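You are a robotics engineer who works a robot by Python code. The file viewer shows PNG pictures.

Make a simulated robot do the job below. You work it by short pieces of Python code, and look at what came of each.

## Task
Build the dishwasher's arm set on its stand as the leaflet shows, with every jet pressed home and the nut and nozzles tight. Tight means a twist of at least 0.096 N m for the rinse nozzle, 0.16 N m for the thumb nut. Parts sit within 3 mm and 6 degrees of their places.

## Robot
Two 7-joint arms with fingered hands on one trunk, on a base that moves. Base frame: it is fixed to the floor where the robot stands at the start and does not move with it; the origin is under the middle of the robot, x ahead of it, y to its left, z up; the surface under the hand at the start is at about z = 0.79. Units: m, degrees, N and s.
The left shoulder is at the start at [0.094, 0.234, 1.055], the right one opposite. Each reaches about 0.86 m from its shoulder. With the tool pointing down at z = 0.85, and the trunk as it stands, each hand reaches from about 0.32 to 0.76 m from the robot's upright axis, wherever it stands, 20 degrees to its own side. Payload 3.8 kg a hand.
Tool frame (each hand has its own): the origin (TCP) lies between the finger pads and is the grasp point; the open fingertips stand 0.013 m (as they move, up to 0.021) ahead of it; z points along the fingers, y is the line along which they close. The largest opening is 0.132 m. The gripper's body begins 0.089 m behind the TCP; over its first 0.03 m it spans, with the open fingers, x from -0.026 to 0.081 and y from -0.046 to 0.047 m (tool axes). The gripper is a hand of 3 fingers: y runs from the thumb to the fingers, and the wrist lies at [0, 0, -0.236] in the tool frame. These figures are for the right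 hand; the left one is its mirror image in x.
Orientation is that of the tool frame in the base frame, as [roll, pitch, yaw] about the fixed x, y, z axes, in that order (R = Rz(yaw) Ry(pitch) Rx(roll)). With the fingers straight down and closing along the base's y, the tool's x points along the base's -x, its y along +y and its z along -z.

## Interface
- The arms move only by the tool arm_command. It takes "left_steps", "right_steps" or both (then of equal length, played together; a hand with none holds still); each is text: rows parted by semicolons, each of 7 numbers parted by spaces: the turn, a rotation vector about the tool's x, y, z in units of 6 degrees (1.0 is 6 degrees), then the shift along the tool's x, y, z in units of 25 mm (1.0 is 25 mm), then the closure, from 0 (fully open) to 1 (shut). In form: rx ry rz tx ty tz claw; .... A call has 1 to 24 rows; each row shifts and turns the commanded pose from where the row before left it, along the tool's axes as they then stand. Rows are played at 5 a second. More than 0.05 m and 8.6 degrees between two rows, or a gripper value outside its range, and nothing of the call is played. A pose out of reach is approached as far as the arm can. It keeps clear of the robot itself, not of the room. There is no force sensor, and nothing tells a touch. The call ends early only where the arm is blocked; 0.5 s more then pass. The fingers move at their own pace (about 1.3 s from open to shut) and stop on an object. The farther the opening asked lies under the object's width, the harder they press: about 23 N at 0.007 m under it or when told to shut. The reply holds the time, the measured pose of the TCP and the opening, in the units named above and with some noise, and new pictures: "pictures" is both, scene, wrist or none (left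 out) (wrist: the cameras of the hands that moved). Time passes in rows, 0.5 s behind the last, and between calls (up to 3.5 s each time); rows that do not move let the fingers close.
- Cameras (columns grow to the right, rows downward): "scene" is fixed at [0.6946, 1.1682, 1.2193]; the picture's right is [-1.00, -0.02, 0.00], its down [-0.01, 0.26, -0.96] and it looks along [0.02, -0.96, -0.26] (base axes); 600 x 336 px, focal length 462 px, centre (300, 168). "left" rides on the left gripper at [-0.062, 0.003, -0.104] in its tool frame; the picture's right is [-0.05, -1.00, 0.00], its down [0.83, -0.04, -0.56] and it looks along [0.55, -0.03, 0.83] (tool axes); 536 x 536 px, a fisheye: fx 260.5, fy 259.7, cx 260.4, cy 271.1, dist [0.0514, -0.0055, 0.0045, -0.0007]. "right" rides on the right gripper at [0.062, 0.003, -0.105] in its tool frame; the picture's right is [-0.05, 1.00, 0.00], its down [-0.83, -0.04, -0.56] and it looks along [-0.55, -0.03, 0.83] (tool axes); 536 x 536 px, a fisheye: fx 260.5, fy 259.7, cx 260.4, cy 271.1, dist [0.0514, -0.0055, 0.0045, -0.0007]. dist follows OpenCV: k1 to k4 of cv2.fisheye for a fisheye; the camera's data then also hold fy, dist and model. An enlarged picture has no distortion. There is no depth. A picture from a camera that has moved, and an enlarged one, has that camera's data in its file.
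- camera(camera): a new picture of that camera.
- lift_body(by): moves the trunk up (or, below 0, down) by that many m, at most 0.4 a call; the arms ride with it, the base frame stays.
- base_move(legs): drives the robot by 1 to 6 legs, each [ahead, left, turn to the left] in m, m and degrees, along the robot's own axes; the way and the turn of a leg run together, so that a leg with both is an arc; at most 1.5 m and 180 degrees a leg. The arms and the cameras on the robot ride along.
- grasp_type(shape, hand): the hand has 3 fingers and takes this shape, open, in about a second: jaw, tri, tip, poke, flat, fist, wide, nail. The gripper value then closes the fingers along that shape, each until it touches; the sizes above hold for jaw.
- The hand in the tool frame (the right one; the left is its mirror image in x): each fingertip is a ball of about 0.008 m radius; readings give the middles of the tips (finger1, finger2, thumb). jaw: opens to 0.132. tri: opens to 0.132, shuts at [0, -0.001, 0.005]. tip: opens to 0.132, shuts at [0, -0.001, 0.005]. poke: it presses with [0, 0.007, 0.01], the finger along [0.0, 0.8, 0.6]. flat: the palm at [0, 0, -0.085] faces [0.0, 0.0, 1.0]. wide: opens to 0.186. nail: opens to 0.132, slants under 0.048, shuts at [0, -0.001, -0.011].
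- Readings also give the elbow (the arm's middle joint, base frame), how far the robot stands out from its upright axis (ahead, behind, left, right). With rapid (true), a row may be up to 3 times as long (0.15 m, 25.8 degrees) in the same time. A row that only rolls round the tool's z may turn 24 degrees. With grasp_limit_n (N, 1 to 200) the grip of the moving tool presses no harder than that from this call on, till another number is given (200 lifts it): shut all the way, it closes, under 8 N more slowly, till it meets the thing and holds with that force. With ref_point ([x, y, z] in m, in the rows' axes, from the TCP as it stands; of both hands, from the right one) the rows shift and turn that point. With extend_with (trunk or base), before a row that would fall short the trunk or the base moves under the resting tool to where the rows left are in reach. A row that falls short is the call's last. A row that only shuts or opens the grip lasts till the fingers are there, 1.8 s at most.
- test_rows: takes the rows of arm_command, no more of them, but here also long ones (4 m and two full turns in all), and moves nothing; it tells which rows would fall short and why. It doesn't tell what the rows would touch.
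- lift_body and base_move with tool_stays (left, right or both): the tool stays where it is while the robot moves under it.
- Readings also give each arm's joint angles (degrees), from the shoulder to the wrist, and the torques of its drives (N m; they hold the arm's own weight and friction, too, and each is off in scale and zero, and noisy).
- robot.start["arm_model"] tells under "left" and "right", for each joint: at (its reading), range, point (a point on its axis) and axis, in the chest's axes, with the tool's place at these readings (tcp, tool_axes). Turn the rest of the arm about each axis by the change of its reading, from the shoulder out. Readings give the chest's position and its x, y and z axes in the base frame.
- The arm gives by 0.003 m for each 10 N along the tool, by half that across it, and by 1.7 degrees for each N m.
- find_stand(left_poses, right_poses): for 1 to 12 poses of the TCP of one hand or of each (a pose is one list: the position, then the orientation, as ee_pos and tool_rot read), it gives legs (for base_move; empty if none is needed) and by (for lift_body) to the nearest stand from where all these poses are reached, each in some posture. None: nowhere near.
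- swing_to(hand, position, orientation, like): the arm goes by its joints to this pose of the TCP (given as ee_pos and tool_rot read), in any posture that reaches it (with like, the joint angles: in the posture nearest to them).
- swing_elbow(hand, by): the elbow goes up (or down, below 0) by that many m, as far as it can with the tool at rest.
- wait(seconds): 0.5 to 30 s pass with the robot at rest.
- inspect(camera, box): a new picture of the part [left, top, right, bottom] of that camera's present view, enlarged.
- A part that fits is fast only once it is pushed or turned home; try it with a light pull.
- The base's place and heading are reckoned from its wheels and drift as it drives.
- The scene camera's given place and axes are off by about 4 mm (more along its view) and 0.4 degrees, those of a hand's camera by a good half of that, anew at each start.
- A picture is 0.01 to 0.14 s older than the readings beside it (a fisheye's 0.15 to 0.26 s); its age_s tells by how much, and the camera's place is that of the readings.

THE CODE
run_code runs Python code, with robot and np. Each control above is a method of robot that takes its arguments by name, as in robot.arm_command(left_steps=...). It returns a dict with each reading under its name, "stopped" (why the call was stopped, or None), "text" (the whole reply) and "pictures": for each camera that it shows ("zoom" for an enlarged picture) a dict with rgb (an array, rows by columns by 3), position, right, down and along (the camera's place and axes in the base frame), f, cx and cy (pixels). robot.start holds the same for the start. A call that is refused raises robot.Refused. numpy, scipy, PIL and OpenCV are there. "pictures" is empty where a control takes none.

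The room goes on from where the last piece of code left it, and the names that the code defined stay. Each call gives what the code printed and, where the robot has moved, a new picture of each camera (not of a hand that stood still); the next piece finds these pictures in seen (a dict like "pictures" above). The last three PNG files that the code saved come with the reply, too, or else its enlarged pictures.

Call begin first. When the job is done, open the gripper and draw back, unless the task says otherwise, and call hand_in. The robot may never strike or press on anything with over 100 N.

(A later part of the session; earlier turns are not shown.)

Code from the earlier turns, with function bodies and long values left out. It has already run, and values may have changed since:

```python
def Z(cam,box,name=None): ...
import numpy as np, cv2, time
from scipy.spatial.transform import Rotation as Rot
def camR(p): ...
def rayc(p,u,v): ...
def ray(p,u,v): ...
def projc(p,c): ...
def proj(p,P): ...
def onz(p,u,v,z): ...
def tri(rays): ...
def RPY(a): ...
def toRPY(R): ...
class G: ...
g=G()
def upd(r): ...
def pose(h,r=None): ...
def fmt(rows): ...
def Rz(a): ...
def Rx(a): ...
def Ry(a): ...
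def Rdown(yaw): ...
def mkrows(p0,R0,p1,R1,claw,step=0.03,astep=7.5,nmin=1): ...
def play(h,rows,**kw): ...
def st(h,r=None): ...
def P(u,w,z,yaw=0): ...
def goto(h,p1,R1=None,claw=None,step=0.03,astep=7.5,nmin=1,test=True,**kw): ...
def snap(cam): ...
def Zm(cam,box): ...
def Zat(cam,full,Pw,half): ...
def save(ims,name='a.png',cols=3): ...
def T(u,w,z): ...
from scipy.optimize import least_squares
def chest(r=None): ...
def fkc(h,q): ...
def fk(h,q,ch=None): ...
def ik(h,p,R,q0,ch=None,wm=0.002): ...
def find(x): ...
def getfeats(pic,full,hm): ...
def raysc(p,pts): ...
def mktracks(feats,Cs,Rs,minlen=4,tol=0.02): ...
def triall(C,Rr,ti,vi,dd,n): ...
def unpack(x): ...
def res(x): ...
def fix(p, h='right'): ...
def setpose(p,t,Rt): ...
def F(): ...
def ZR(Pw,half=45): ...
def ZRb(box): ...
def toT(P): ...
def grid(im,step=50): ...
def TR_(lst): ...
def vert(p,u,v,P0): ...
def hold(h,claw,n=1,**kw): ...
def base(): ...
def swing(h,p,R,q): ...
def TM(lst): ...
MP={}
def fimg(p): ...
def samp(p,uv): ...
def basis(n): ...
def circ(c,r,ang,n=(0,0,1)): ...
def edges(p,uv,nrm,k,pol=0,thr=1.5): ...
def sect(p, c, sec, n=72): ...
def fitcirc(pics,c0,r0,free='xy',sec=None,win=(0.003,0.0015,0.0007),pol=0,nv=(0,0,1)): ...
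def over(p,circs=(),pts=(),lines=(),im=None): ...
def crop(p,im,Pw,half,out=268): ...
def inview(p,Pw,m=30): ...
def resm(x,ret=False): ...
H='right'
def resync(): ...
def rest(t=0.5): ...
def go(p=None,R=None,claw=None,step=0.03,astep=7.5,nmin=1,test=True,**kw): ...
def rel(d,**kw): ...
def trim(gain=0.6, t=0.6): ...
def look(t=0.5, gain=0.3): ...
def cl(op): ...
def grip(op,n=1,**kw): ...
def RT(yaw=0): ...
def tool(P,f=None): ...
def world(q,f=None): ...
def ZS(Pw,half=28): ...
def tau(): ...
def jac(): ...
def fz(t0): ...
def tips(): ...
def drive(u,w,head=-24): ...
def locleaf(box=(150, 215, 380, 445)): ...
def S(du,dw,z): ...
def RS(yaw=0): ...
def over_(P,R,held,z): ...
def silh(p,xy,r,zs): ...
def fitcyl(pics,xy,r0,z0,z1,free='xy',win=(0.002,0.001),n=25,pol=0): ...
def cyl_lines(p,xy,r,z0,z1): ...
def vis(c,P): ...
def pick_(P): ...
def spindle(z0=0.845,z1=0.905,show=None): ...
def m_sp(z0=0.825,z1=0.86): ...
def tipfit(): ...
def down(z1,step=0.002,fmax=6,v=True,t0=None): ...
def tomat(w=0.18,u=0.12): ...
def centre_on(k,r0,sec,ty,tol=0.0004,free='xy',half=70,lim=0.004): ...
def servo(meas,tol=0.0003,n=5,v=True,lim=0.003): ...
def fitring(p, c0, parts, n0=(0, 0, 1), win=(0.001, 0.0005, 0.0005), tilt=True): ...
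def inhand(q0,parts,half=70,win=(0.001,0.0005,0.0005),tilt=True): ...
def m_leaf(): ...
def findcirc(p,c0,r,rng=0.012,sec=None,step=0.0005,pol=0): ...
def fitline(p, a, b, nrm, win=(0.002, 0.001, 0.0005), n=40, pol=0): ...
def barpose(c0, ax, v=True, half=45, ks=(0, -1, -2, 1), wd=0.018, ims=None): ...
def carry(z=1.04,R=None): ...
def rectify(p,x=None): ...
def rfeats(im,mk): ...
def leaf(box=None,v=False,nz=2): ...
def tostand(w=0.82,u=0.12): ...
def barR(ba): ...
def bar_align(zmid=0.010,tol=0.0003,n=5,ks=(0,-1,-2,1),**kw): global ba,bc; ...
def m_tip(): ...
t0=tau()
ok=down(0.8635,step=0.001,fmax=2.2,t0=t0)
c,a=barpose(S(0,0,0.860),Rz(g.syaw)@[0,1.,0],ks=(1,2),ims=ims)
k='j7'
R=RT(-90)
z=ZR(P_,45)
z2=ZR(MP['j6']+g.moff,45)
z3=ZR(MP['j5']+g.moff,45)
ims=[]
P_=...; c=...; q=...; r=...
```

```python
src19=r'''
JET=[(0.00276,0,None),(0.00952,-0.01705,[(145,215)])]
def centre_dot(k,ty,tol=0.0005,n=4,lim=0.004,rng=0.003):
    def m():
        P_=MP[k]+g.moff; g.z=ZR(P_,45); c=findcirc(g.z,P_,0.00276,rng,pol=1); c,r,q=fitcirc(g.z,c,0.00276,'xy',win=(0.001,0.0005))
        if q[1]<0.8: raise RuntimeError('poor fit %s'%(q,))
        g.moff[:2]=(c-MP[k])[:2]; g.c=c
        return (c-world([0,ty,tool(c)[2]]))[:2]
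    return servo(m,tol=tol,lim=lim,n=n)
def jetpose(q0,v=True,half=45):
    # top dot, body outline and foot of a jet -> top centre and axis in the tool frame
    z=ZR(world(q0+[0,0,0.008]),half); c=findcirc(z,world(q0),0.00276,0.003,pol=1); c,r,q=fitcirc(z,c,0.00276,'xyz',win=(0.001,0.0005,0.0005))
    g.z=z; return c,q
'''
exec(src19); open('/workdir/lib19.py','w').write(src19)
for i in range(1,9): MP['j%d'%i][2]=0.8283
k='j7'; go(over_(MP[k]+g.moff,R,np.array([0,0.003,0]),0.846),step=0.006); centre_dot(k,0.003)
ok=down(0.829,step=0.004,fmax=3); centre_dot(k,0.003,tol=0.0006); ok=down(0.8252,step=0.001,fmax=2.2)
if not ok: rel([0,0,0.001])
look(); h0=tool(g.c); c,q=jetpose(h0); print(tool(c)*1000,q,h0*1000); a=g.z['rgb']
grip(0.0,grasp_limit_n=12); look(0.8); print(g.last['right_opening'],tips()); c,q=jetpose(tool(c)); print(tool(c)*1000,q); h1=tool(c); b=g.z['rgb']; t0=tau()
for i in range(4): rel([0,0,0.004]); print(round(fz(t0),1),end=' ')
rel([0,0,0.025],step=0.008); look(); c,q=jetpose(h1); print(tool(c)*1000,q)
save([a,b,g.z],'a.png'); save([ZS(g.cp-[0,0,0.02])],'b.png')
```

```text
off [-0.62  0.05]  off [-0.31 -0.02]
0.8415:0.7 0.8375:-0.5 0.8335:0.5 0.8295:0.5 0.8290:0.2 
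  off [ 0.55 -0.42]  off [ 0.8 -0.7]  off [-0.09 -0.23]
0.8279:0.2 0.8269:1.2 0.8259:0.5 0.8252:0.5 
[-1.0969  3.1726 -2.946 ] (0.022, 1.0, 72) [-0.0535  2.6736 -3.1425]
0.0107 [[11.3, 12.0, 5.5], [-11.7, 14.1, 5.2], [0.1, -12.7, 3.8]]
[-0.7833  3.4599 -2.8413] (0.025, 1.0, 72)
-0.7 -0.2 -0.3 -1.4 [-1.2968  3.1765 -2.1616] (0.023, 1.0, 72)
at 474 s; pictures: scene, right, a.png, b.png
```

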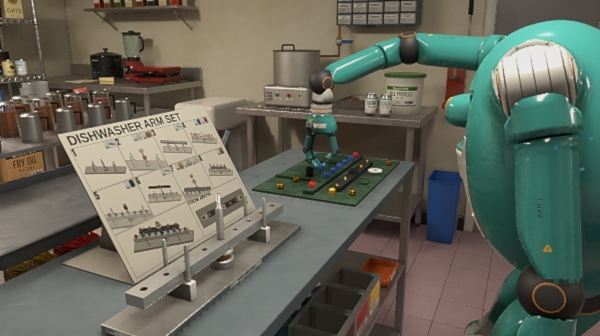

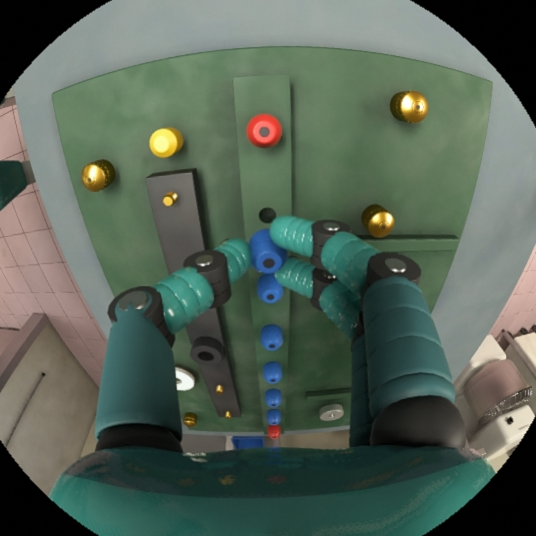

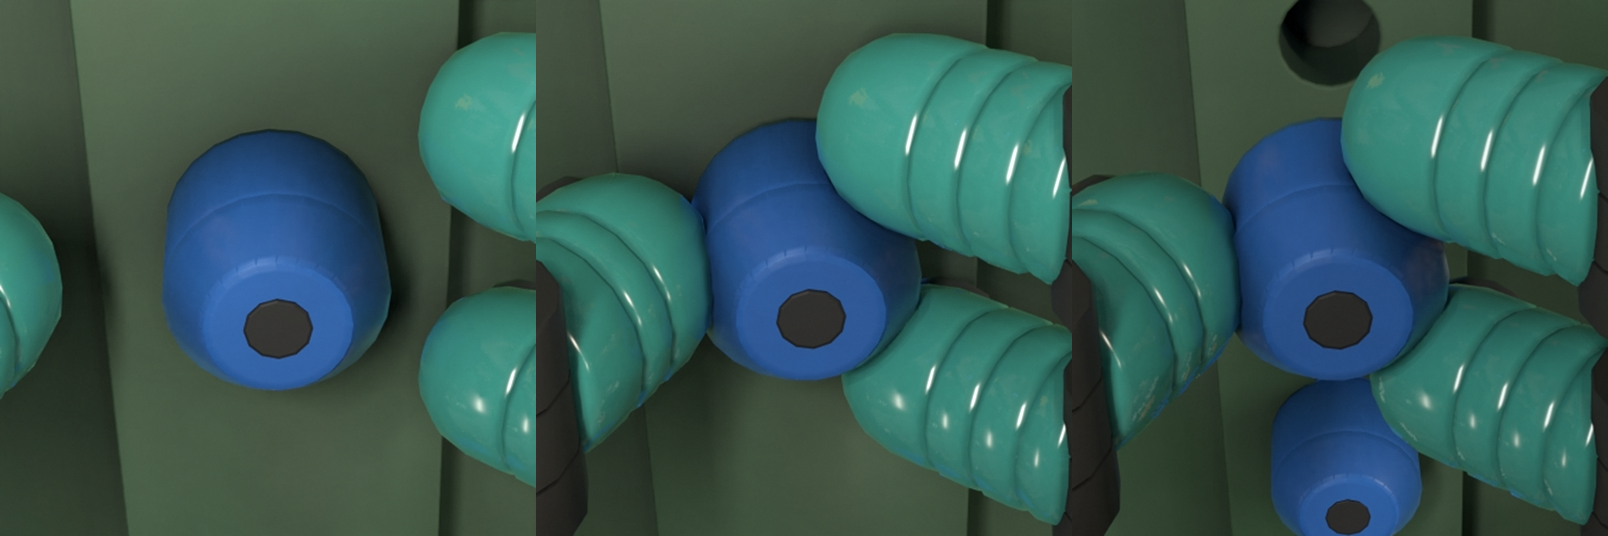

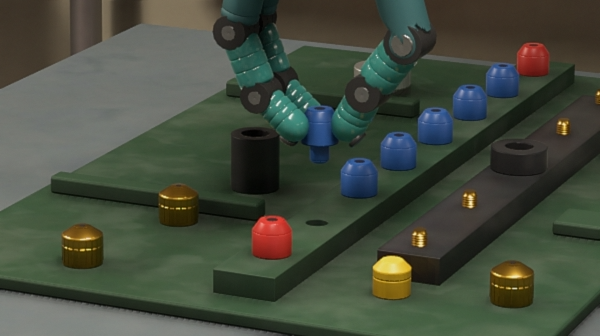

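```python
src20=r'''
ZB=0.8574
g.jets=set(); g.boff=np.zeros(3)   # bar against the stand: du, dw, yaw
def B(k,h=0.): 
    return S(g.boff[0],g.boff[1],ZB+h)+Rz(g.syaw+g.boff[2])@[0,0.05*k,0]
def HR(k): return 0.00515 if abs(k)<4 else 0.0059
def handpix(f,P):
    u,v=proj(f,P).astype(int)
    if not(12<u<524 and 12<v<445) or np.hypot(u-260,v-271)>262: return True
    a=f['rgb'][v-4:v+5,u-4:u+5].astype(int); return ((a[...,1]-a[...,0]>25)&(a[...,1]-a[...,2]>-12)).mean()>0.15
def barloc(ks,v=True,ims=None,skip=(),rng=0.0025,sz=0.0005):
    f=g.full; rs=[]
    for k in ks:
        if k==0 or abs(k)>4 or k in skip: continue
        jet=k in g.jets; P_=B(k,0.01705 if jet else 0); r0=0.00276 if jet else HR(k)
        if handpix(f,P_): continue
        z=ZR(P_,45); c=findcirc(z,P_,r0,rng,pol=1); c,r,q=fitcirc(z,c,r0,'xy',win=(0.001,0.0005))
        good=q[2]*q[1]>46 and q[0]<0.09
        if ims is not None: ims.append(crop(z,over(z,[(c,r)] if good else []),P_,120,200))
        if good: d=c-f['position']; rs.append((k,P_,d/np.linalg.norm(d)))
    if not rs: raise RuntimeError('no bar feature seen')
    piv=np.mean([P_ for _,P_,_ in rs],0)
    def ff(x): return np.r_[np.concatenate([np.cross((Rz(x[3])@(P_-piv)+piv+x[:3])-f['position'],d) for _,P_,d in rs])/0.00008,x[2]/sz,x[3]/0.15]
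    s=least_squares(ff,np.zeros(4),x_scale=[1e-3,1e-3,1e-3,0.1],loss='soft_l1'); x=s.x
    b0=Rz(x[3])@(B(0)-piv)+piv+x[:3]; g.boff[2]+=x[3]; g.boff[:2]=((b0-g.sp)@Rz(g.syaw))[:2]
    g.cp=g.cp-[0,0,x[2]]; g.full=setpose(f,f['tcp']-[0,0,x[2]],f['tR'])
    if v: print(' bar',[k for k,_,_ in rs],np.round(x[:3]*1000,2),round(x[3],2),'res',round(np.abs(s.fun[:-2]).max()*0.08,2),end='')
    return x
def jetheld(q0,v=True):
    # depth as given; top dot and foot arc give the axis; returns top, stem tip and axis (tool frame)
    z=ZR(world(q0+[0,0,0.008]),45); c=findcirc(z,world(q0),0.00276,0.003,pol=1); c,r,q=fitcirc(z,c,0.00276,'xy',win=(0.001,0.0005))
    c2,r2,q2=fitcirc(z,c+g.full['tR'][:,2]*0.01705,0.00952,'xy',[(180,245)],win=(0.0015,0.0007,0.0005))
    a,b=tool(c),tool(c2); ax=(b-a)/np.linalg.norm(b-a); g.him=over(z,[(c,r),(c2,r2)])
    if v: print('jet top',np.round(a*1000,2),'tilt',np.round(np.degrees(ax[:2]),1),q,q2)
    return a,a+ax*0.028,ax
'''
exec(src20); open('/workdir/lib20.py','w').write(src20)
g.boff=np.array([-0.0003,0,-0.17])
jt,js,ja=jetheld(np.array([-0.0008,0.0032,-0.0029])); a=g.him
tostand(0.82)
kh=-1; R=RS(-90)
go(over_(B(kh),R,js,1.0),R,step=0.02); go([g.cp[0],g.cp[1],0.915],step=0.012); print(trim()); look(); leaf(v=True)
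ims=[]; barloc(range(-4,5),ims=ims); jt,js,ja=jetheld(jt)
print(g.boff)
save(ims,'a.png',cols=8); save([a,g.him,ZS(B(kh,0.03))],'b.png')
```

```text
jet top [-0.84  3.17 -2.9 ] tilt [ 0.5 -1.4] (0.029, 1.0, 72) (0.015, 1.0, 14)
leaflet [12.03  1.66  0.03] 0.51 inliers 896 of 977
(array([-0.2265,  0.7129,  1.1146]), array([-0.2442,  0.2104,  0.0737]))
leaflet [12.64  1.3  -0.29] 0.49 inliers 324 of 389
 bar [-3, -2, -1, 1] [-0.02 -0.01  0.49] 0.09 res 0.03jet top [-0.86  3.22 -2.9 ] tilt [-0.  -0.9] (0.024, 1.0, 72) (0.014, 1.0, 14)
[-0.0004 -0.     -0.0762]
at 494 s; pictures: scene, right, left, a.png, b.png
```

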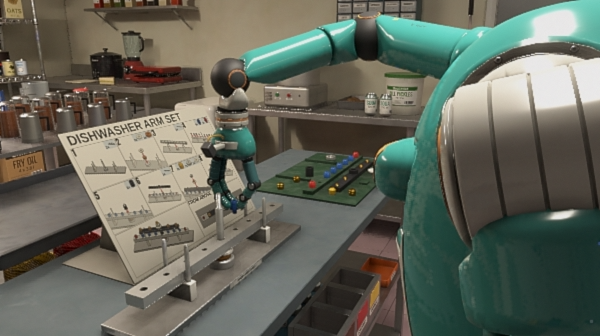

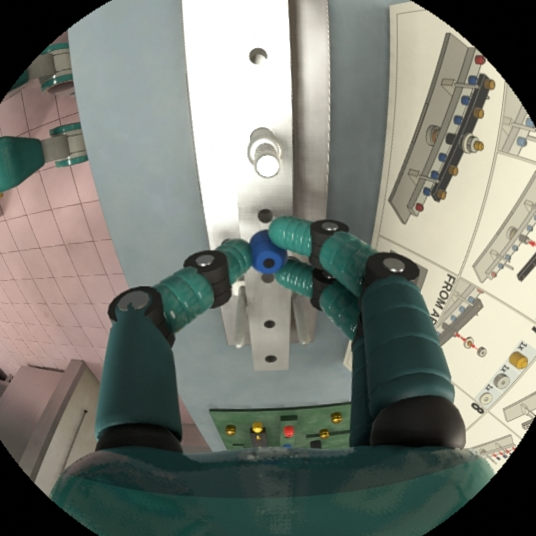

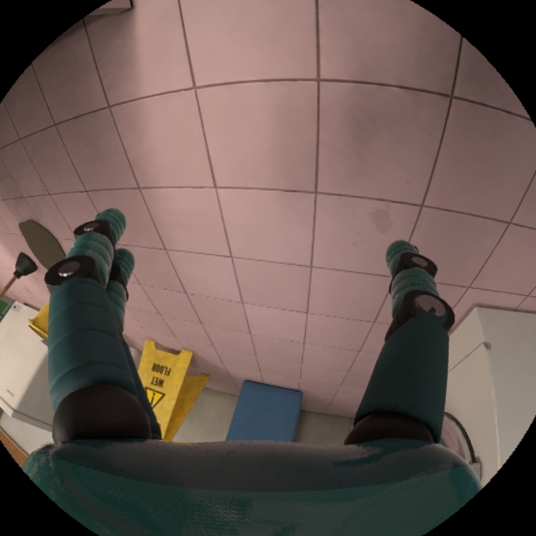

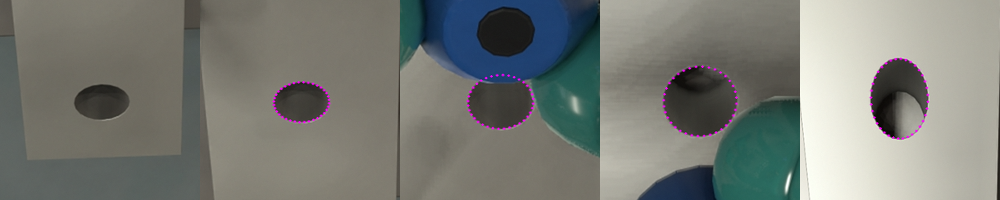

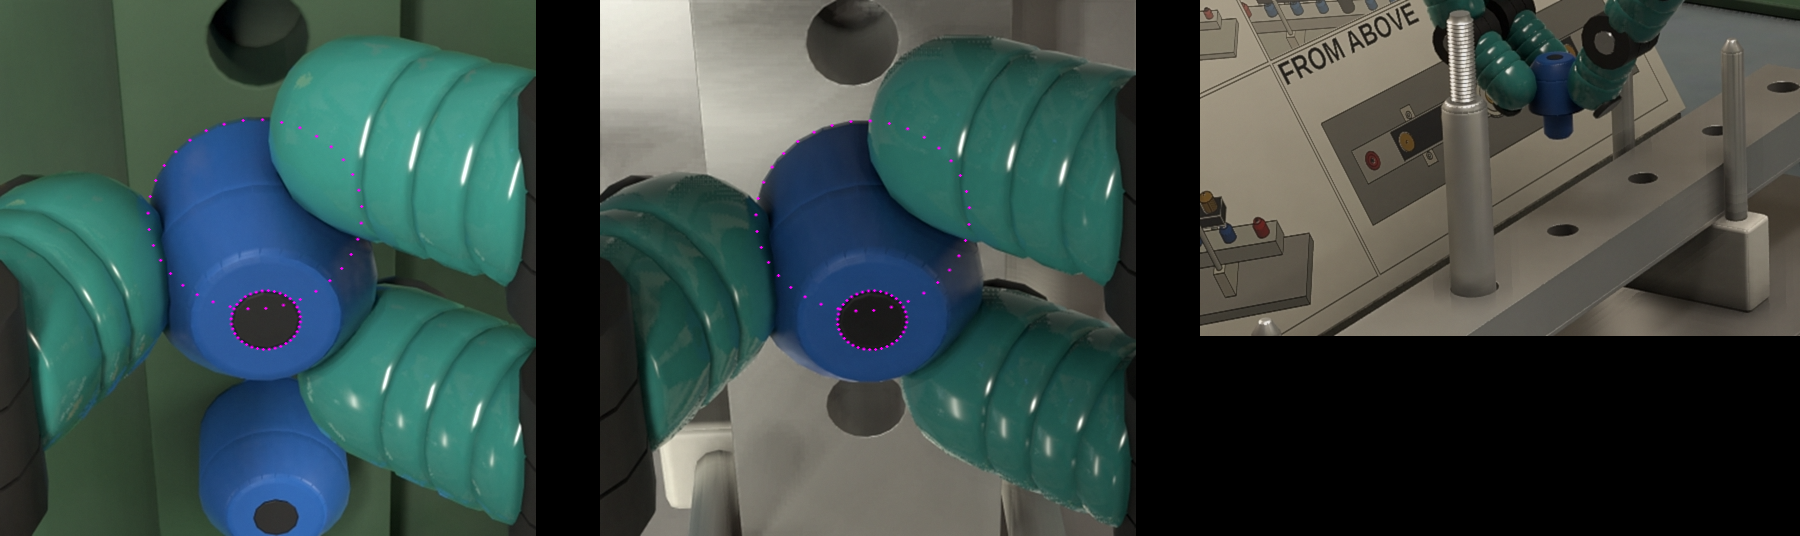

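```python
def m_hole(kh,tip,ks=None):
    def m():
        barloc(ks or range(kh-3,kh+4)); return (B(kh)-world(tip))[:2]
    return m
go(over_(B(kh),g.cR,js,0.893),step=0.006); servo(m_hole(kh,js),tol=0.0005,n=2)
go([g.cp[0],g.cp[1],0.8848],step=0.004); servo(m_hole(kh,js),tol=0.00025)
jt,js,ja=jetheld(jt)
save([over(ZR(B(kh),45),[(B(kh),.00515),(world(js),.005)]),ZS(B(kh,0.01))])
```

```text
bar [-4, -3, -2, 1] [ 0.36  0.15 -0.15] 0.03 res 0.07  off [0.23 0.12]
 bar [-4, -3, -2, 1] [-0.    0.21 -0.33] -0.06 res 0.06  off [0.38 0.19] bar [-4, -3, -2, 1] [-0.67  0.07  0.05] 0.07 res 0.06  off [-0.05 -0.66] bar [-3, -2, 1] [-0.34  0.07  0.14] -0.03 res 0.01  off [-0.1  -0.68] bar [-3, -2, 1] [0.5  0.02 0.08] -0.02 res 0.0  off [0.29 0.2 ] bar [-3, -2, 1] [0.16 0.09 0.07] 0.01 res 0.02  off [0.36 0.24]
jet top [-0.86  3.21 -2.9 ] tilt [ 0.2 -1. ] (0.023, 1.0, 72) (0.014, 1.0, 14)
at 500 s; pictures: scene, right, a.png
```

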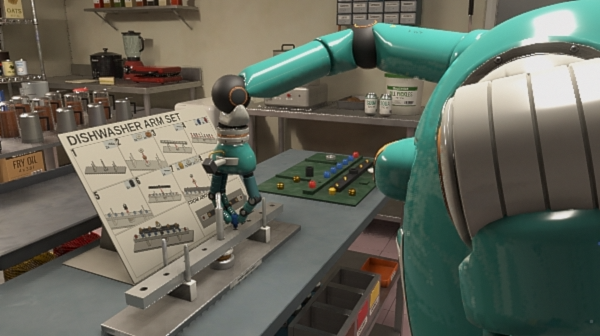

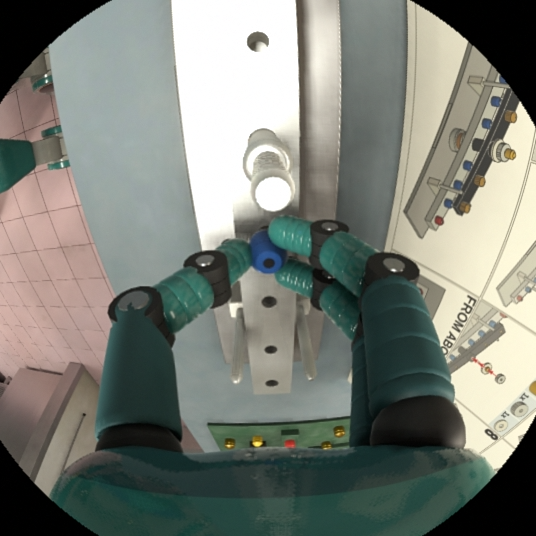

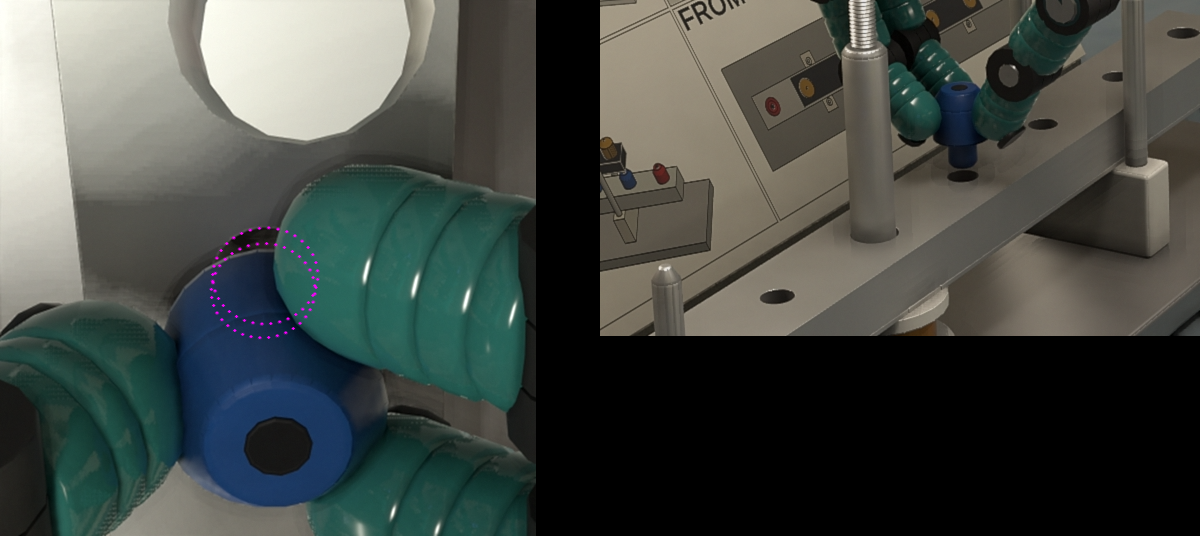

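```python
t0=tau()
ok=down(0.8712,step=0.001,fmax=6,t0=t0)
look(); barloc(range(-4,3)); print(); print(g.cp[2]); c,q=jetpose(jt); print(tool(c)*1000,c[2]-ZB,q,tips())
save([g.z,ZS(B(kh,0.01))])
```

```text
0.8843:0.9 0.8833:0.5 0.8823:0.5 0.8813:0.6 0.8803:0.3 0.8793:0.6 0.8783:-0.0 0.8773:0.5 0.8763:0.2 0.8753:0.7 0.8743:0.4 0.8733:0.6 0.8723:0.5 0.8713:0.1 0.8712:2.1 
 bar [-4, -3, -2, 1] [-0.02  0.04 -0.29] -0.02 res 0.07
0.871275140787747
[-1.2007  3.3398 -2.6873] 0.01656194658206145 (0.021, 1.0, 72) [[12.2, 10.7, 4.7], [-12.5, 13.6, 4.9], [0.4, -12.8, 3.7]]
at 508 s; pictures: scene, right, a.png
```

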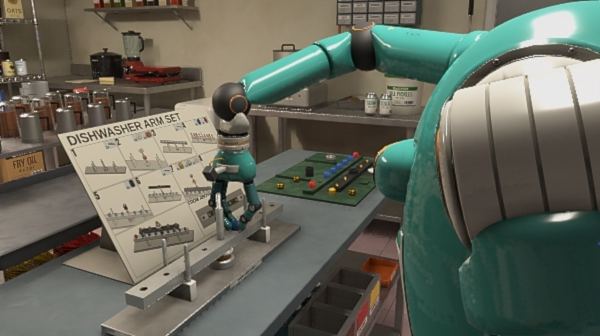

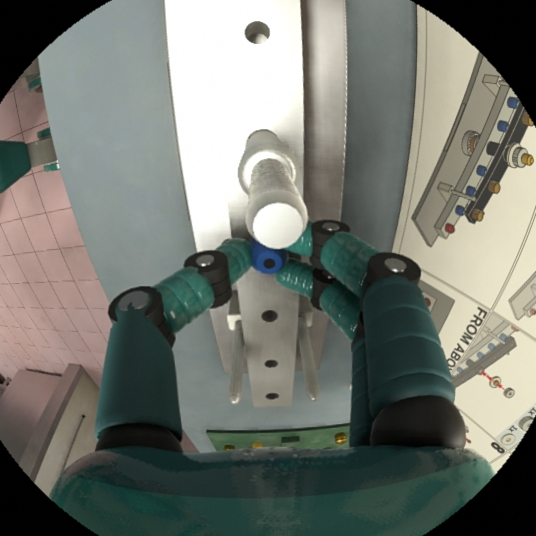

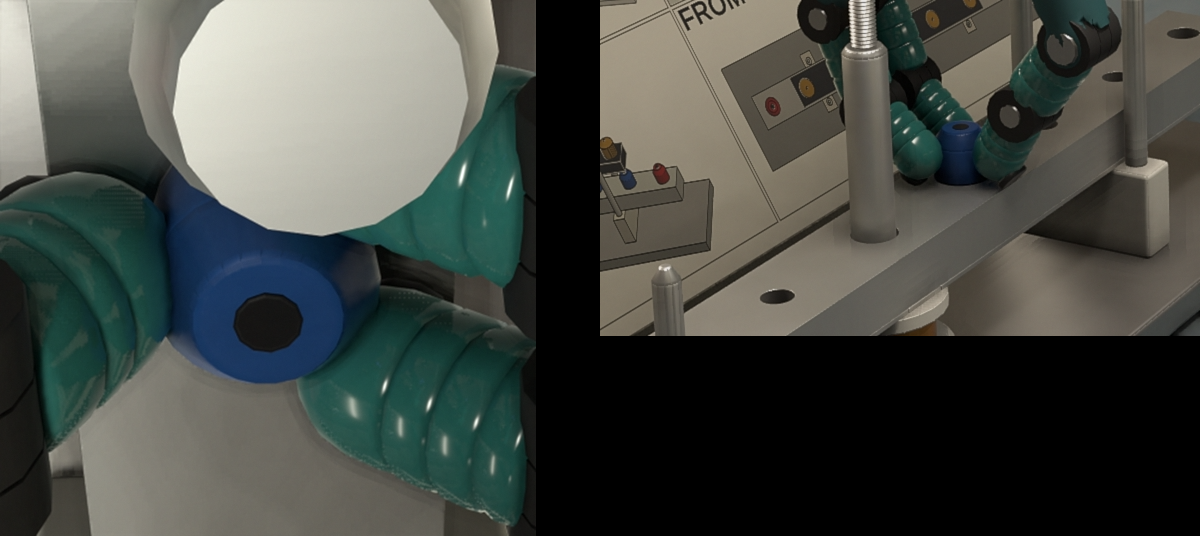

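```python
def up2(p,k=2,half=75,at=None):
    im=p['rgb']; h,w=im.shape[:2]; cx,cy=(w//2,h//2) if at is None else at; return cv2.resize(im[cy-half:cy+half,cx-half:cx+half],None,fx=k,fy=k,interpolation=cv2.INTER_CUBIC)
s0=ZS(B(kh,0.01))
rel([0,0,0.0012]); print(round(fz(t0),1)); s1=ZS(B(kh,0.01))
rel([0,0,0.0015]); print(round(fz(t0),1)); s2=ZS(B(kh,0.01))
save([up2(s,4,50,(362,160)) for s in (s0,s1,s2)])
```

```text
-0.9
-0.2
at 509 s; pictures: scene, a.png
```

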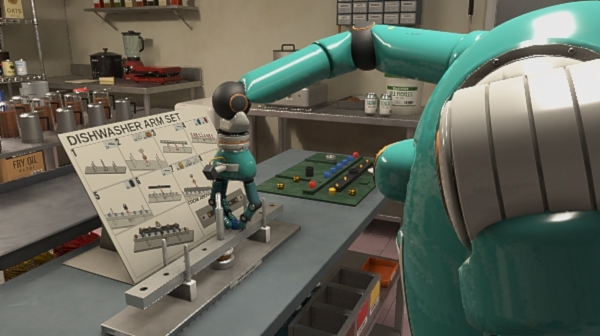

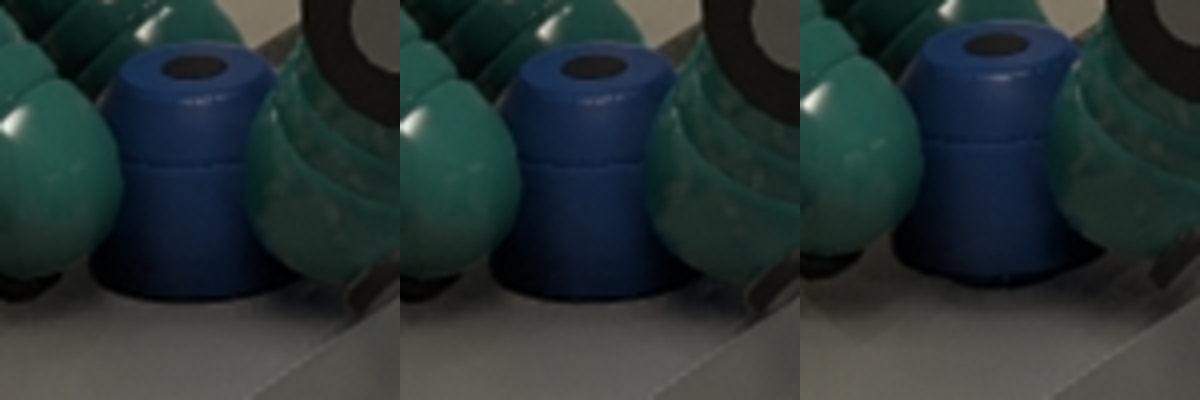

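```python
rel([0,0,-0.0022]); grip(0.020); rel([0,0,0.0032]); rest(); t0=tau(); sA=ZS(B(kh,0.01))
grip(0.0,grasp_limit_n=200); rest(); print('closed',g.last['right_opening'],round(fz(t0),1),tips()); ims=[sA,ZS(B(kh,0.01))]
z0=g.cp[2]
for i in range(10):
    rel([0,0,-0.001]); F_=fz(t0); print(round((z0-g.cp[2])*1000,1),round(F_,1),g.last['right_ee_pos'][2],g.last['right_opening'])
    if i%2==1: ims.append(ZS(B(kh,0.01)))
    if F_>20: break
ims.append(ZS(B(kh,0.01)))
print(tips())
save([up2(s,4,50,(362,160)) for s in ims],cols=4)
```

```text
closed 0.0083 0.1 [[12.4, 11.4, 5.7], [-12.4, 13.0, 5.3], [0.8, -12.3, 3.5]]
1.0 2.1 0.8757 0.0082
2.0 4.2 0.8753 0.0084
3.0 6.1 0.8731 0.0085
4.0 7.0 0.8729 0.009
5.0 9.5 0.8727 0.0091
6.0 11.3 0.8746 0.0091
7.0 10.3 0.8745 0.0092
8.0 13.0 0.8744 0.0093
9.0 14.2 0.8742 0.0096
10.0 15.9 0.8732 0.0098
[[12.2, 11.1, 4.2], [-11.7, 13.5, 5.3], [-0.3, -11.5, 2.9]]
at 517 s; pictures: scene, a.png
```

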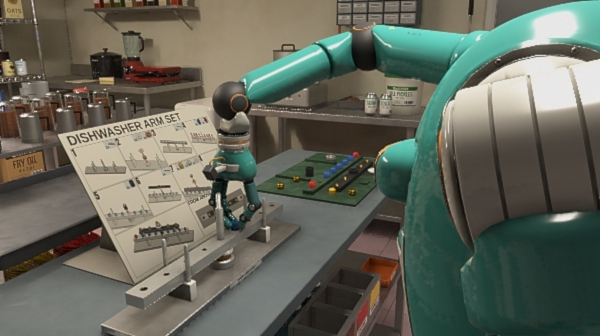

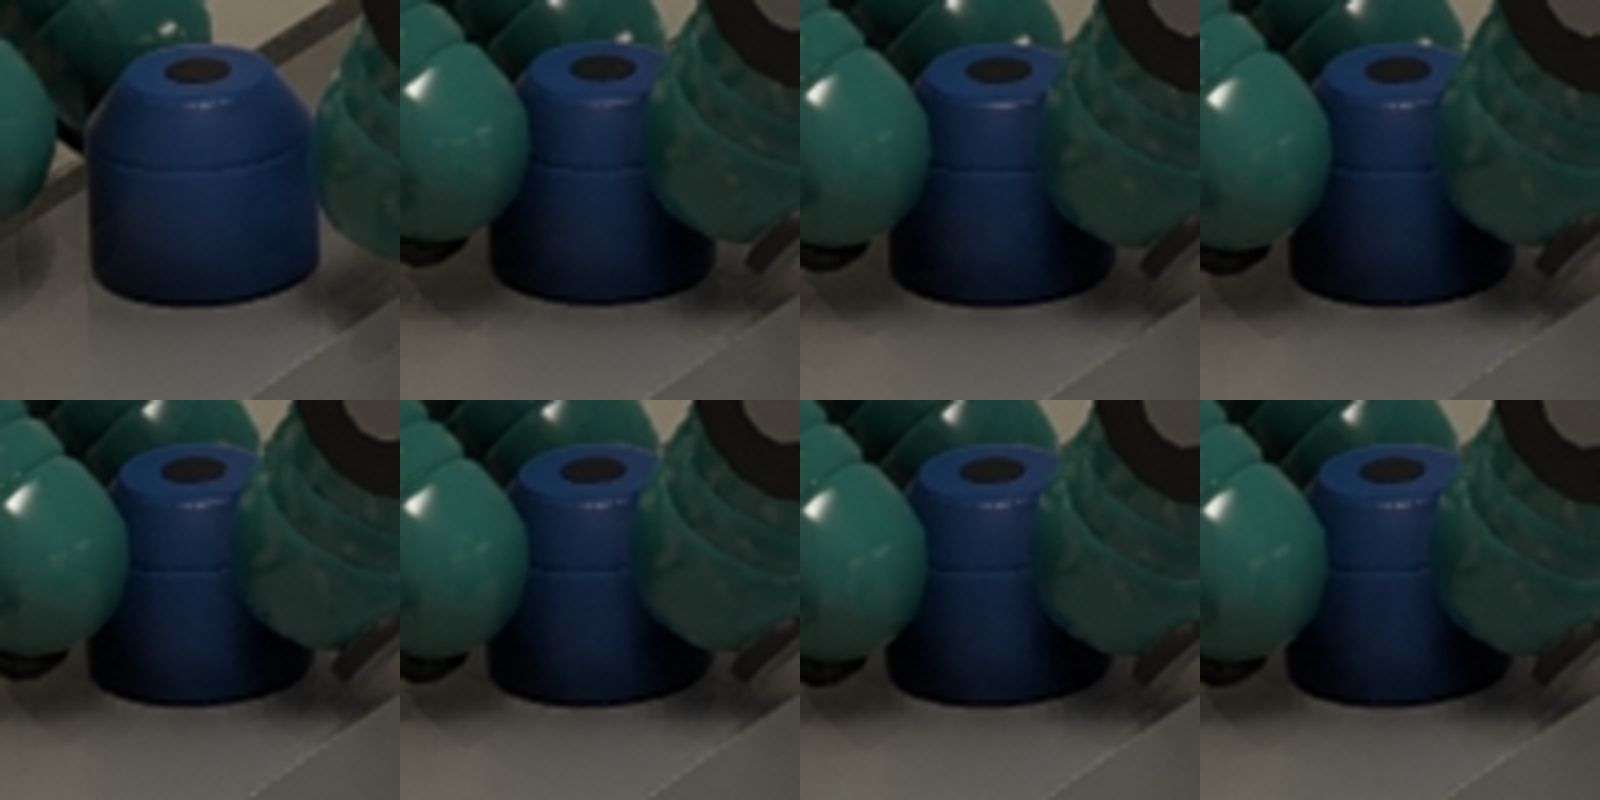

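```python
go([g.cp[0],g.cp[1],z0],step=0.003); grip(0.020); rel([0,0,-0.0028]); rest(); t0=tau()
grip(0.0,grasp_limit_n=10); rest(); ims=[ZS(B(kh,0.01))]; print(round(fz(t0),1),g.last['right_opening'])
for i in range(3):
    rel([0,0,0.001]); print(round(fz(t0),1),g.last['right_ee_pos'][2]); ims.append(ZS(B(kh,0.01)))
save([up2(s,4,50,(362,160)) for s in ims],cols=4)
```

```text
-1.4 0.0096
-1.2 0.8704
-3.2 0.8706
-4.7 0.8726
at 524 s; pictures: scene, a.png
```

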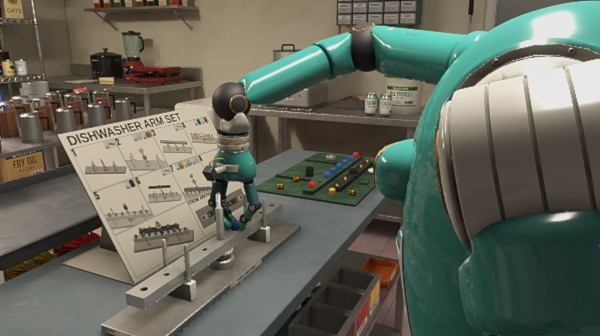

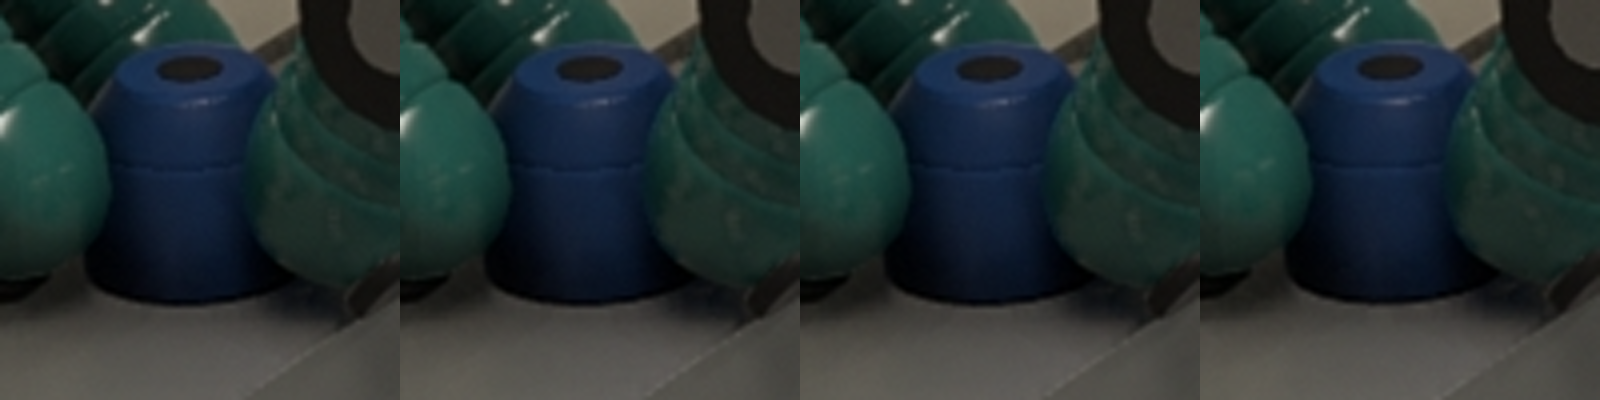

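```python
rel([0,0,0.0012]); rest(); print(round(fz(t0),1)); a=ZS(B(kh,0.01))
rel([0,0,-0.003]); rest(); print(round(fz(t0),1)); b=ZS(B(kh,0.01))
grip(0.024); rest(); print(round(fz(t0),1)); c=ZS(B(kh,0.01))
save([a,b,c,cv2.absdiff(a['rgb'],c['rgb'])*3],cols=2)
```

```text
-3.6
-3.2
-0.6
at 527 s; pictures: scene, right, a.png
```

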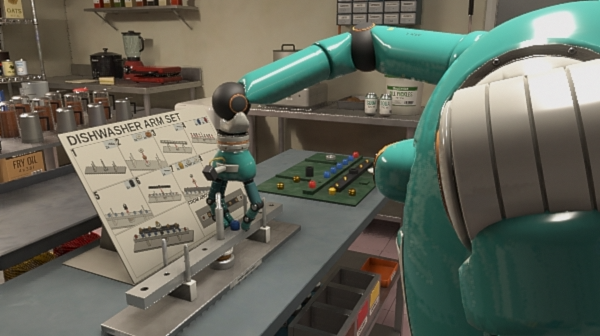

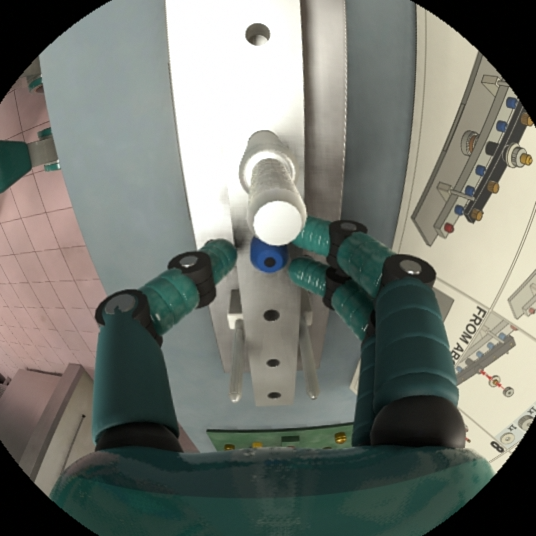

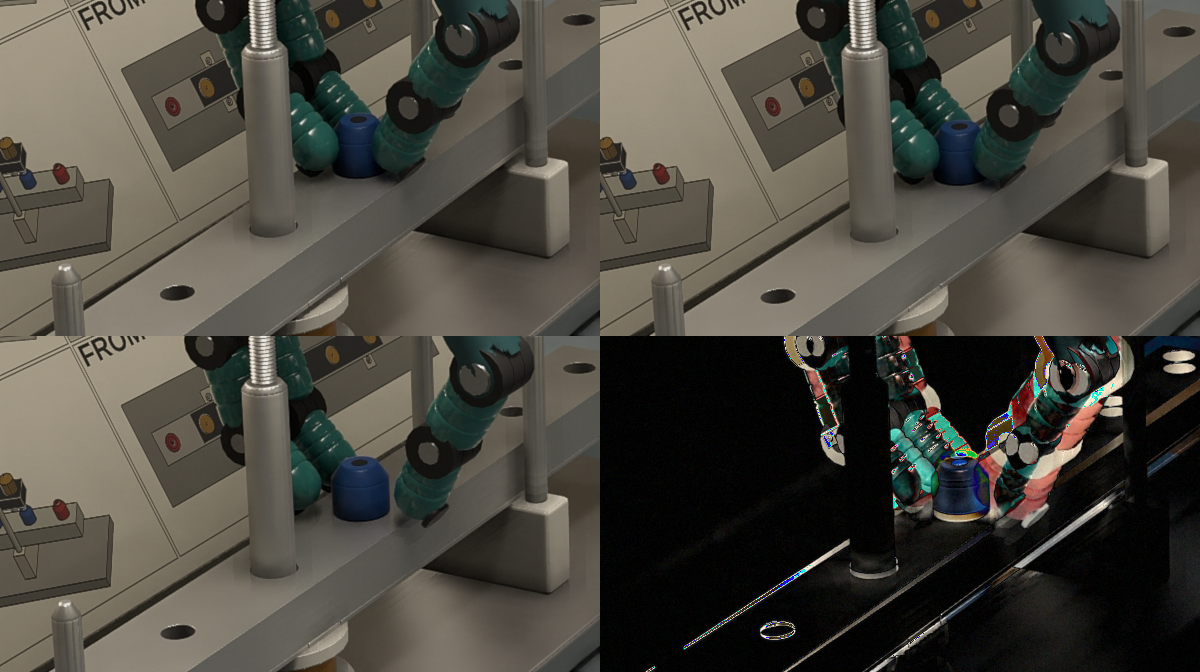

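```python
src21=r'''
def tomat(w=0.18,u=0.12):
    carry(R=g.cR if abs(toRPY(g.cR@RT(0).T)[2])<100 else RT(-90)); o=toT(g.moff); drive(u+o[0],w+o[1])
def tostand(w=0.82,u=0.12,R=None):
    carry(R=R); o=toT(g.x[:3]); drive(u+o[0],w+o[1]); look(0); leaf(); return leaf(v=True)
def pickjet(k):
    R=RT(-90); P_=MP[k]+g.moff; ty=np.array([0,0.003,0])
    go(over_(P_,R,ty,0.96),R,claw=cl(0.030),grasp_limit_n=200); go([g.cp[0],g.cp[1],0.868]); trim(); look()
    z=ZR(P_,60); c=findcirc(z,P_,0.00276,0.016,pol=1); c,r,q=fitcirc(z,c,0.00276,'xyr',win=(0.001,0.0005)); print('found',np.round(toT(c-P_)*1000,1),round(r*1000,2),q)
    if q[1]<0.9 or abs(r-0.00276)>0.0002: save([over(z,[(c,r)])]); raise RuntimeError('jet not found')
    g.moff=c-MP[k]
    go(over_(c,R,ty,0.842),step=0.006); centre_dot(k,0.003,n=3)
    down(0.829,step=0.005,fmax=3,v=False); centre_dot(k,0.003,tol=0.0006,n=3); ok=down(0.8255,step=0.0012,fmax=2.2,v=False)
    if not ok: rel([0,0,0.001])
    look(); zj=tool(g.c)[2]; c,q=jetpose(tool(g.c)); zj=0.5*(zj+tool(c)[2])
    grip(0.0,grasp_limit_n=12); rest(0.6)
    rel([0,0,0.016],step=0.004); rel([0,0,0.02],step=0.008); look(); print('opening',g.last['right_opening'])
    if not 0.007<g.last['right_opening']<0.014: raise RuntimeError('grip?')
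    g.jt,g.js,g.ja=jetheld(np.array([-0.0005,0.0032,zj])); g.js=g.jt+g.ja*0.026
def hoverjet(kh,yaw):
    R=RS(yaw)
    go(over_(B(kh),R,g.js,1.0),R,step=0.025); go([g.cp[0],g.cp[1],0.925],step=0.012); trim(); look()
    try: leaf()
    except RuntimeError: print('(no leaflet in view)')
    barloc(range(kh-3,kh+4),rng=0.004); print()
    g.jt,g.js,g.ja=jetheld(g.jt); g.js=g.jt+g.ja*0.026
    # stand the jet plumb
    v=np.cross(g.cR@g.ja,[0,0,-1.]); R=Rot.from_rotvec(v).as_matrix()@g.cR if np.linalg.norm(v)>0.012 else g.cR
    if np.linalg.norm(v)>0.07: raise RuntimeError('jet askew')
    go(over_(B(kh),R,g.js,0.912),R,step=0.006); servo(m_hole(kh,g.js),tol=0.0006,n=2)
    go([g.cp[0],g.cp[1],ZB+g.js[2]+0.003],step=0.005); servo(m_hole(kh,g.js),tol=0.0003,n=4)
def insertjet(kh):
    zs=ZB+0.01705+g.jt[2]; t0=tau()
    ok=down(zs+0.0005,step=0.0012,fmax=3.5,t0=t0)
    if not ok and g.cp[2]>zs+0.003: rel([0,0,0.005]); raise RuntimeError('stem did not enter')
    g.zs=zs
def pressjet(kh,Fp=16):
    grip(0.020); go([g.cp[0],g.cp[1],g.zs+0.0035]); rest(); t0=tau()
    grip(0.0,grasp_limit_n=200); rest(); z0=g.cp[2]; out=[]
    for i in range(14):
        rel([0,0,-0.0015 if Fp>12 and i<4 else -0.001]); F_=fz(t0); out.append(round(F_,1))
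        if F_>Fp: break
    rest(0.5); g.ps=ZS(B(kh,0.01)); print('press',out,round(fz(t0),1))
    go([g.cp[0],g.cp[1],z0],step=0.003); grip(0.020)
def pulljet(kh):
    go([g.cp[0],g.cp[1],g.zs+0.0008]); rest(); t0=tau(); s0=ZS(B(kh,0.01))
    grip(0.0,grasp_limit_n=10); rest(); out=[round(fz(t0),1)]
    for i in range(3): rel([0,0,0.001]); out.append(round(fz(t0),1))
    rest(); s1=ZS(B(kh,0.01)); print('pull',out,round(fz(t0),1))
    rel([0,0,-0.003]); grip(0.022,grasp_limit_n=200); rest(); return s0,s1
def leave(): go([g.cp[0],g.cp[1],0.985],step=0.015)
'''
exec(src21); open('/workdir/lib21.py','w').write(src21)
g.jets.add(-1); leave()
tomat(toT(MP['j6'])[1]+0.14); pickjet('j6'); a=g.him
tostand(R=RT(0)); kh=2; hoverjet(kh,-179); st(H)
save([a,g.him,ZS(B(kh,0.01))])
```

```text
found [1.3 3.7 0. ] 2.74 (0.019, 1.0, 72)
  off [-0.25 -0.72]  off [0.39 0.05]
  off [ 1.05 -1.19]  off [-0.99  0.68]  off [-0.17  0.22]
opening 0.0108
jet top [ 0.21  3.06 -2.65] tilt [-0.1 -1.7] (0.025, 1.0, 72) (0.02, 1.0, 14)
leaflet [12.42  1.85 -0.02] 0.78 inliers 1029 of 1150
leaflet [12.77  0.74 -0.35] 0.82 inliers 16 of 27
 bar [-1, 1, 2, 3] [ 0.3  -0.6   0.94] 0.26 res 0.06
jet top [ 0.44  2.89 -2.65] tilt [ 0.1 -0.2] (0.022, 1.0, 72) (0.018, 1.0, 14)
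 bar [-1, 1, 2, 3] [0.44 0.47 0.28] 0.02 res 0.11  off [ 0.15 -0.62] bar [-1, 1, 2, 3] [0.26 0.41 0.21] 0.04 res 0.1  off [ 0.12 -0.78]
 bar [-1, 3] [-0.26 -0.41 -0.6 ] -0.05 res 0.01  off [ 0.17 -0.38] bar [-1, 3] [0.06 0.15 0.88] 0.04 res 0.01  off [ 0.21 -0.4 ] bar [-1, 1, 3] [-0.82  0.06  0.  ] -0.0 res 0.1  off [-0.71  0.04] bar [-1, 3] [-0.37  0.09 -0.  ] -0.01 res 0.0  off [-0.73  0.03]
right [0.9212, 0.471, 0.8834] [-179.9, -0.1, -22.9] open 0.0093 q [113.3, 35.8, -102.9, 79.7, 108.2, -66.9, 151.6] tau [17.54, 5.1, 6.02, -1.91, 0.0, -0.09, 0.01]
at 584 s; pictures: scene, right, left, a.png
```

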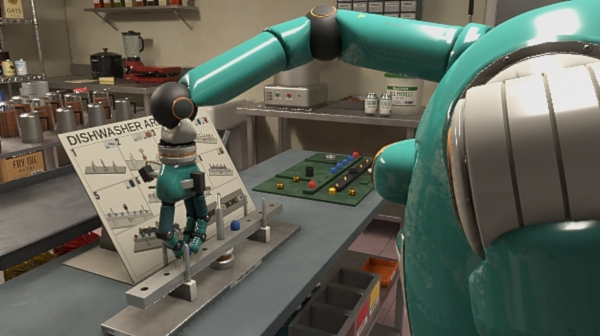

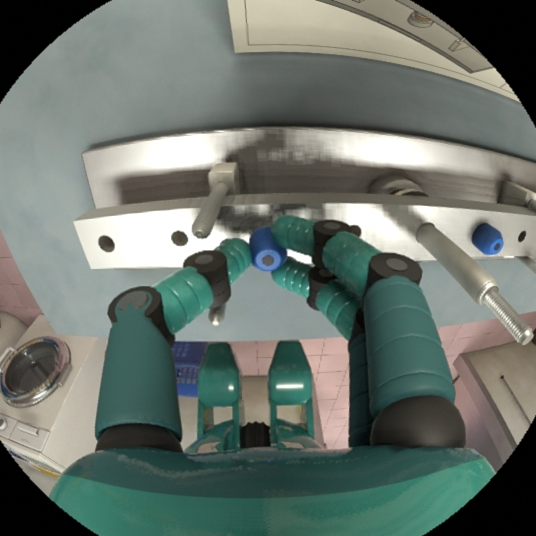

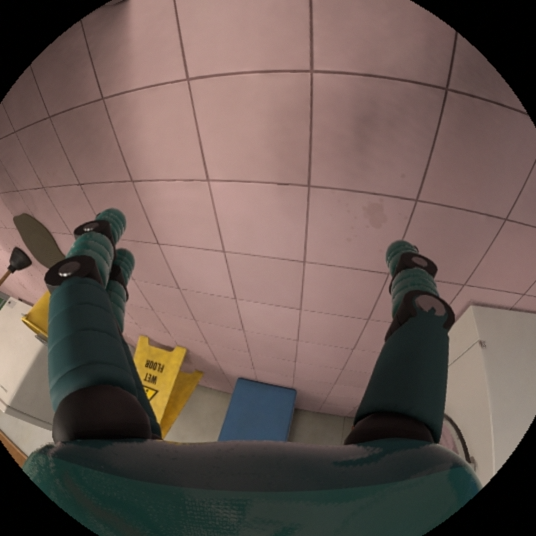

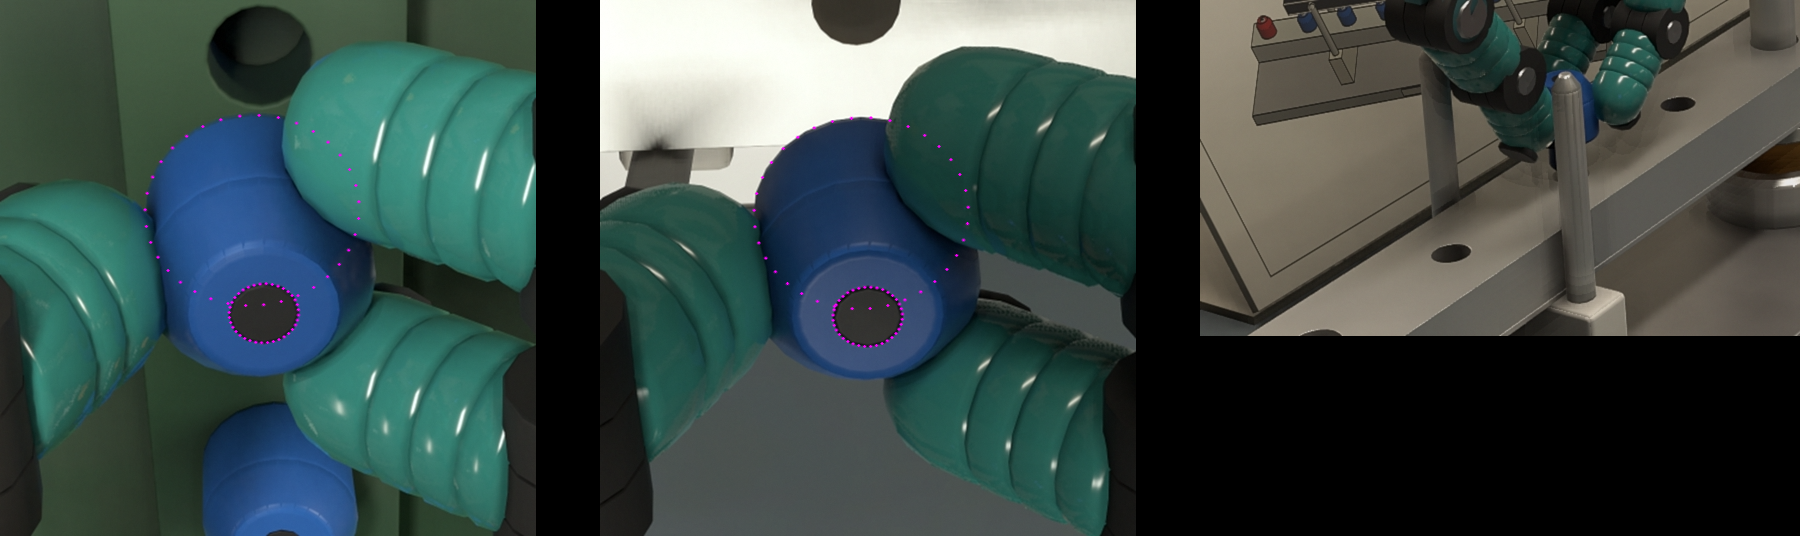

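```python
def wiggle(d,amp=0.0012,n=8,zamp=0.0):
    pts=[np.array([np.cos(i*2.2),np.sin(i*2.2),0])*amp*(1-i/n)+[0,0,zamp*(1-i/n)*(i%2)] for i in range(n)]+[np.zeros(3)]
    prev=np.zeros(3); rows=[]
    for q in pts:
        q=q+np.r_[d[:2],d[2] if len(d)>2 else 0]; rows.append([0,0,0]+list(g.cR.T@(q-prev)/0.025)+[g.claw[H]]); prev=q
    play(H,rows); g.cp=g.cp+prev
m=m_hole(kh,g.js)
for i in range(6):
    look(0.5,0.0001); d=m(); print('  off',np.round(g.cR.T@np.r_[d,0]*1000,2)[:2],g.last['right_joint angles'])
    wiggle(d*0.7)
```

```text
bar [-1, 3] [-0.02  0.03 -0.04] -0.0 res 0.0  off [-0.76  0.02] [113.3, 35.8, -102.9, 79.7, 108.2, -66.9, 151.6]
 bar [-1, 3] [ 1.1  -0.32  0.26] 0.04 res 0.01  off [ 0.87 -0.12] [113.3, 36.0, -102.8, 80.2, 108.0, -66.9, 151.9]
 bar [-1, 3] [-0.62 -0.38  0.22] -0.0 res 0.0  off [-0.15  0.56] [113.2, 35.8, -102.7, 79.8, 107.9, -67.0, 151.8]
 bar [-1, 3] [-0.15 -0.52 -0.7 ] -0.04 res 0.01  off [0.04 0.7 ] [113.2, 35.8, -102.6, 79.9, 107.9, -67.1, 151.9]
 bar [-1, 3] [-0.53  0.3   1.2 ] -0.01 res 0.01  off [-0.58  0.12] [113.0, 35.8, -102.5, 79.7, 107.8, -67.1, 151.7]
 bar [-1, 3] [ 0.98  0.72 -1.31] 0.0 res 0.01  off [ 0.45 -0.98] [113.1, 36.1, -102.4, 80.2, 107.7, -67.2, 151.9]
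at 599 s; pictures: scene, 1449_zoom.png, 1450_zoom.png, 1451_zoom.png
```

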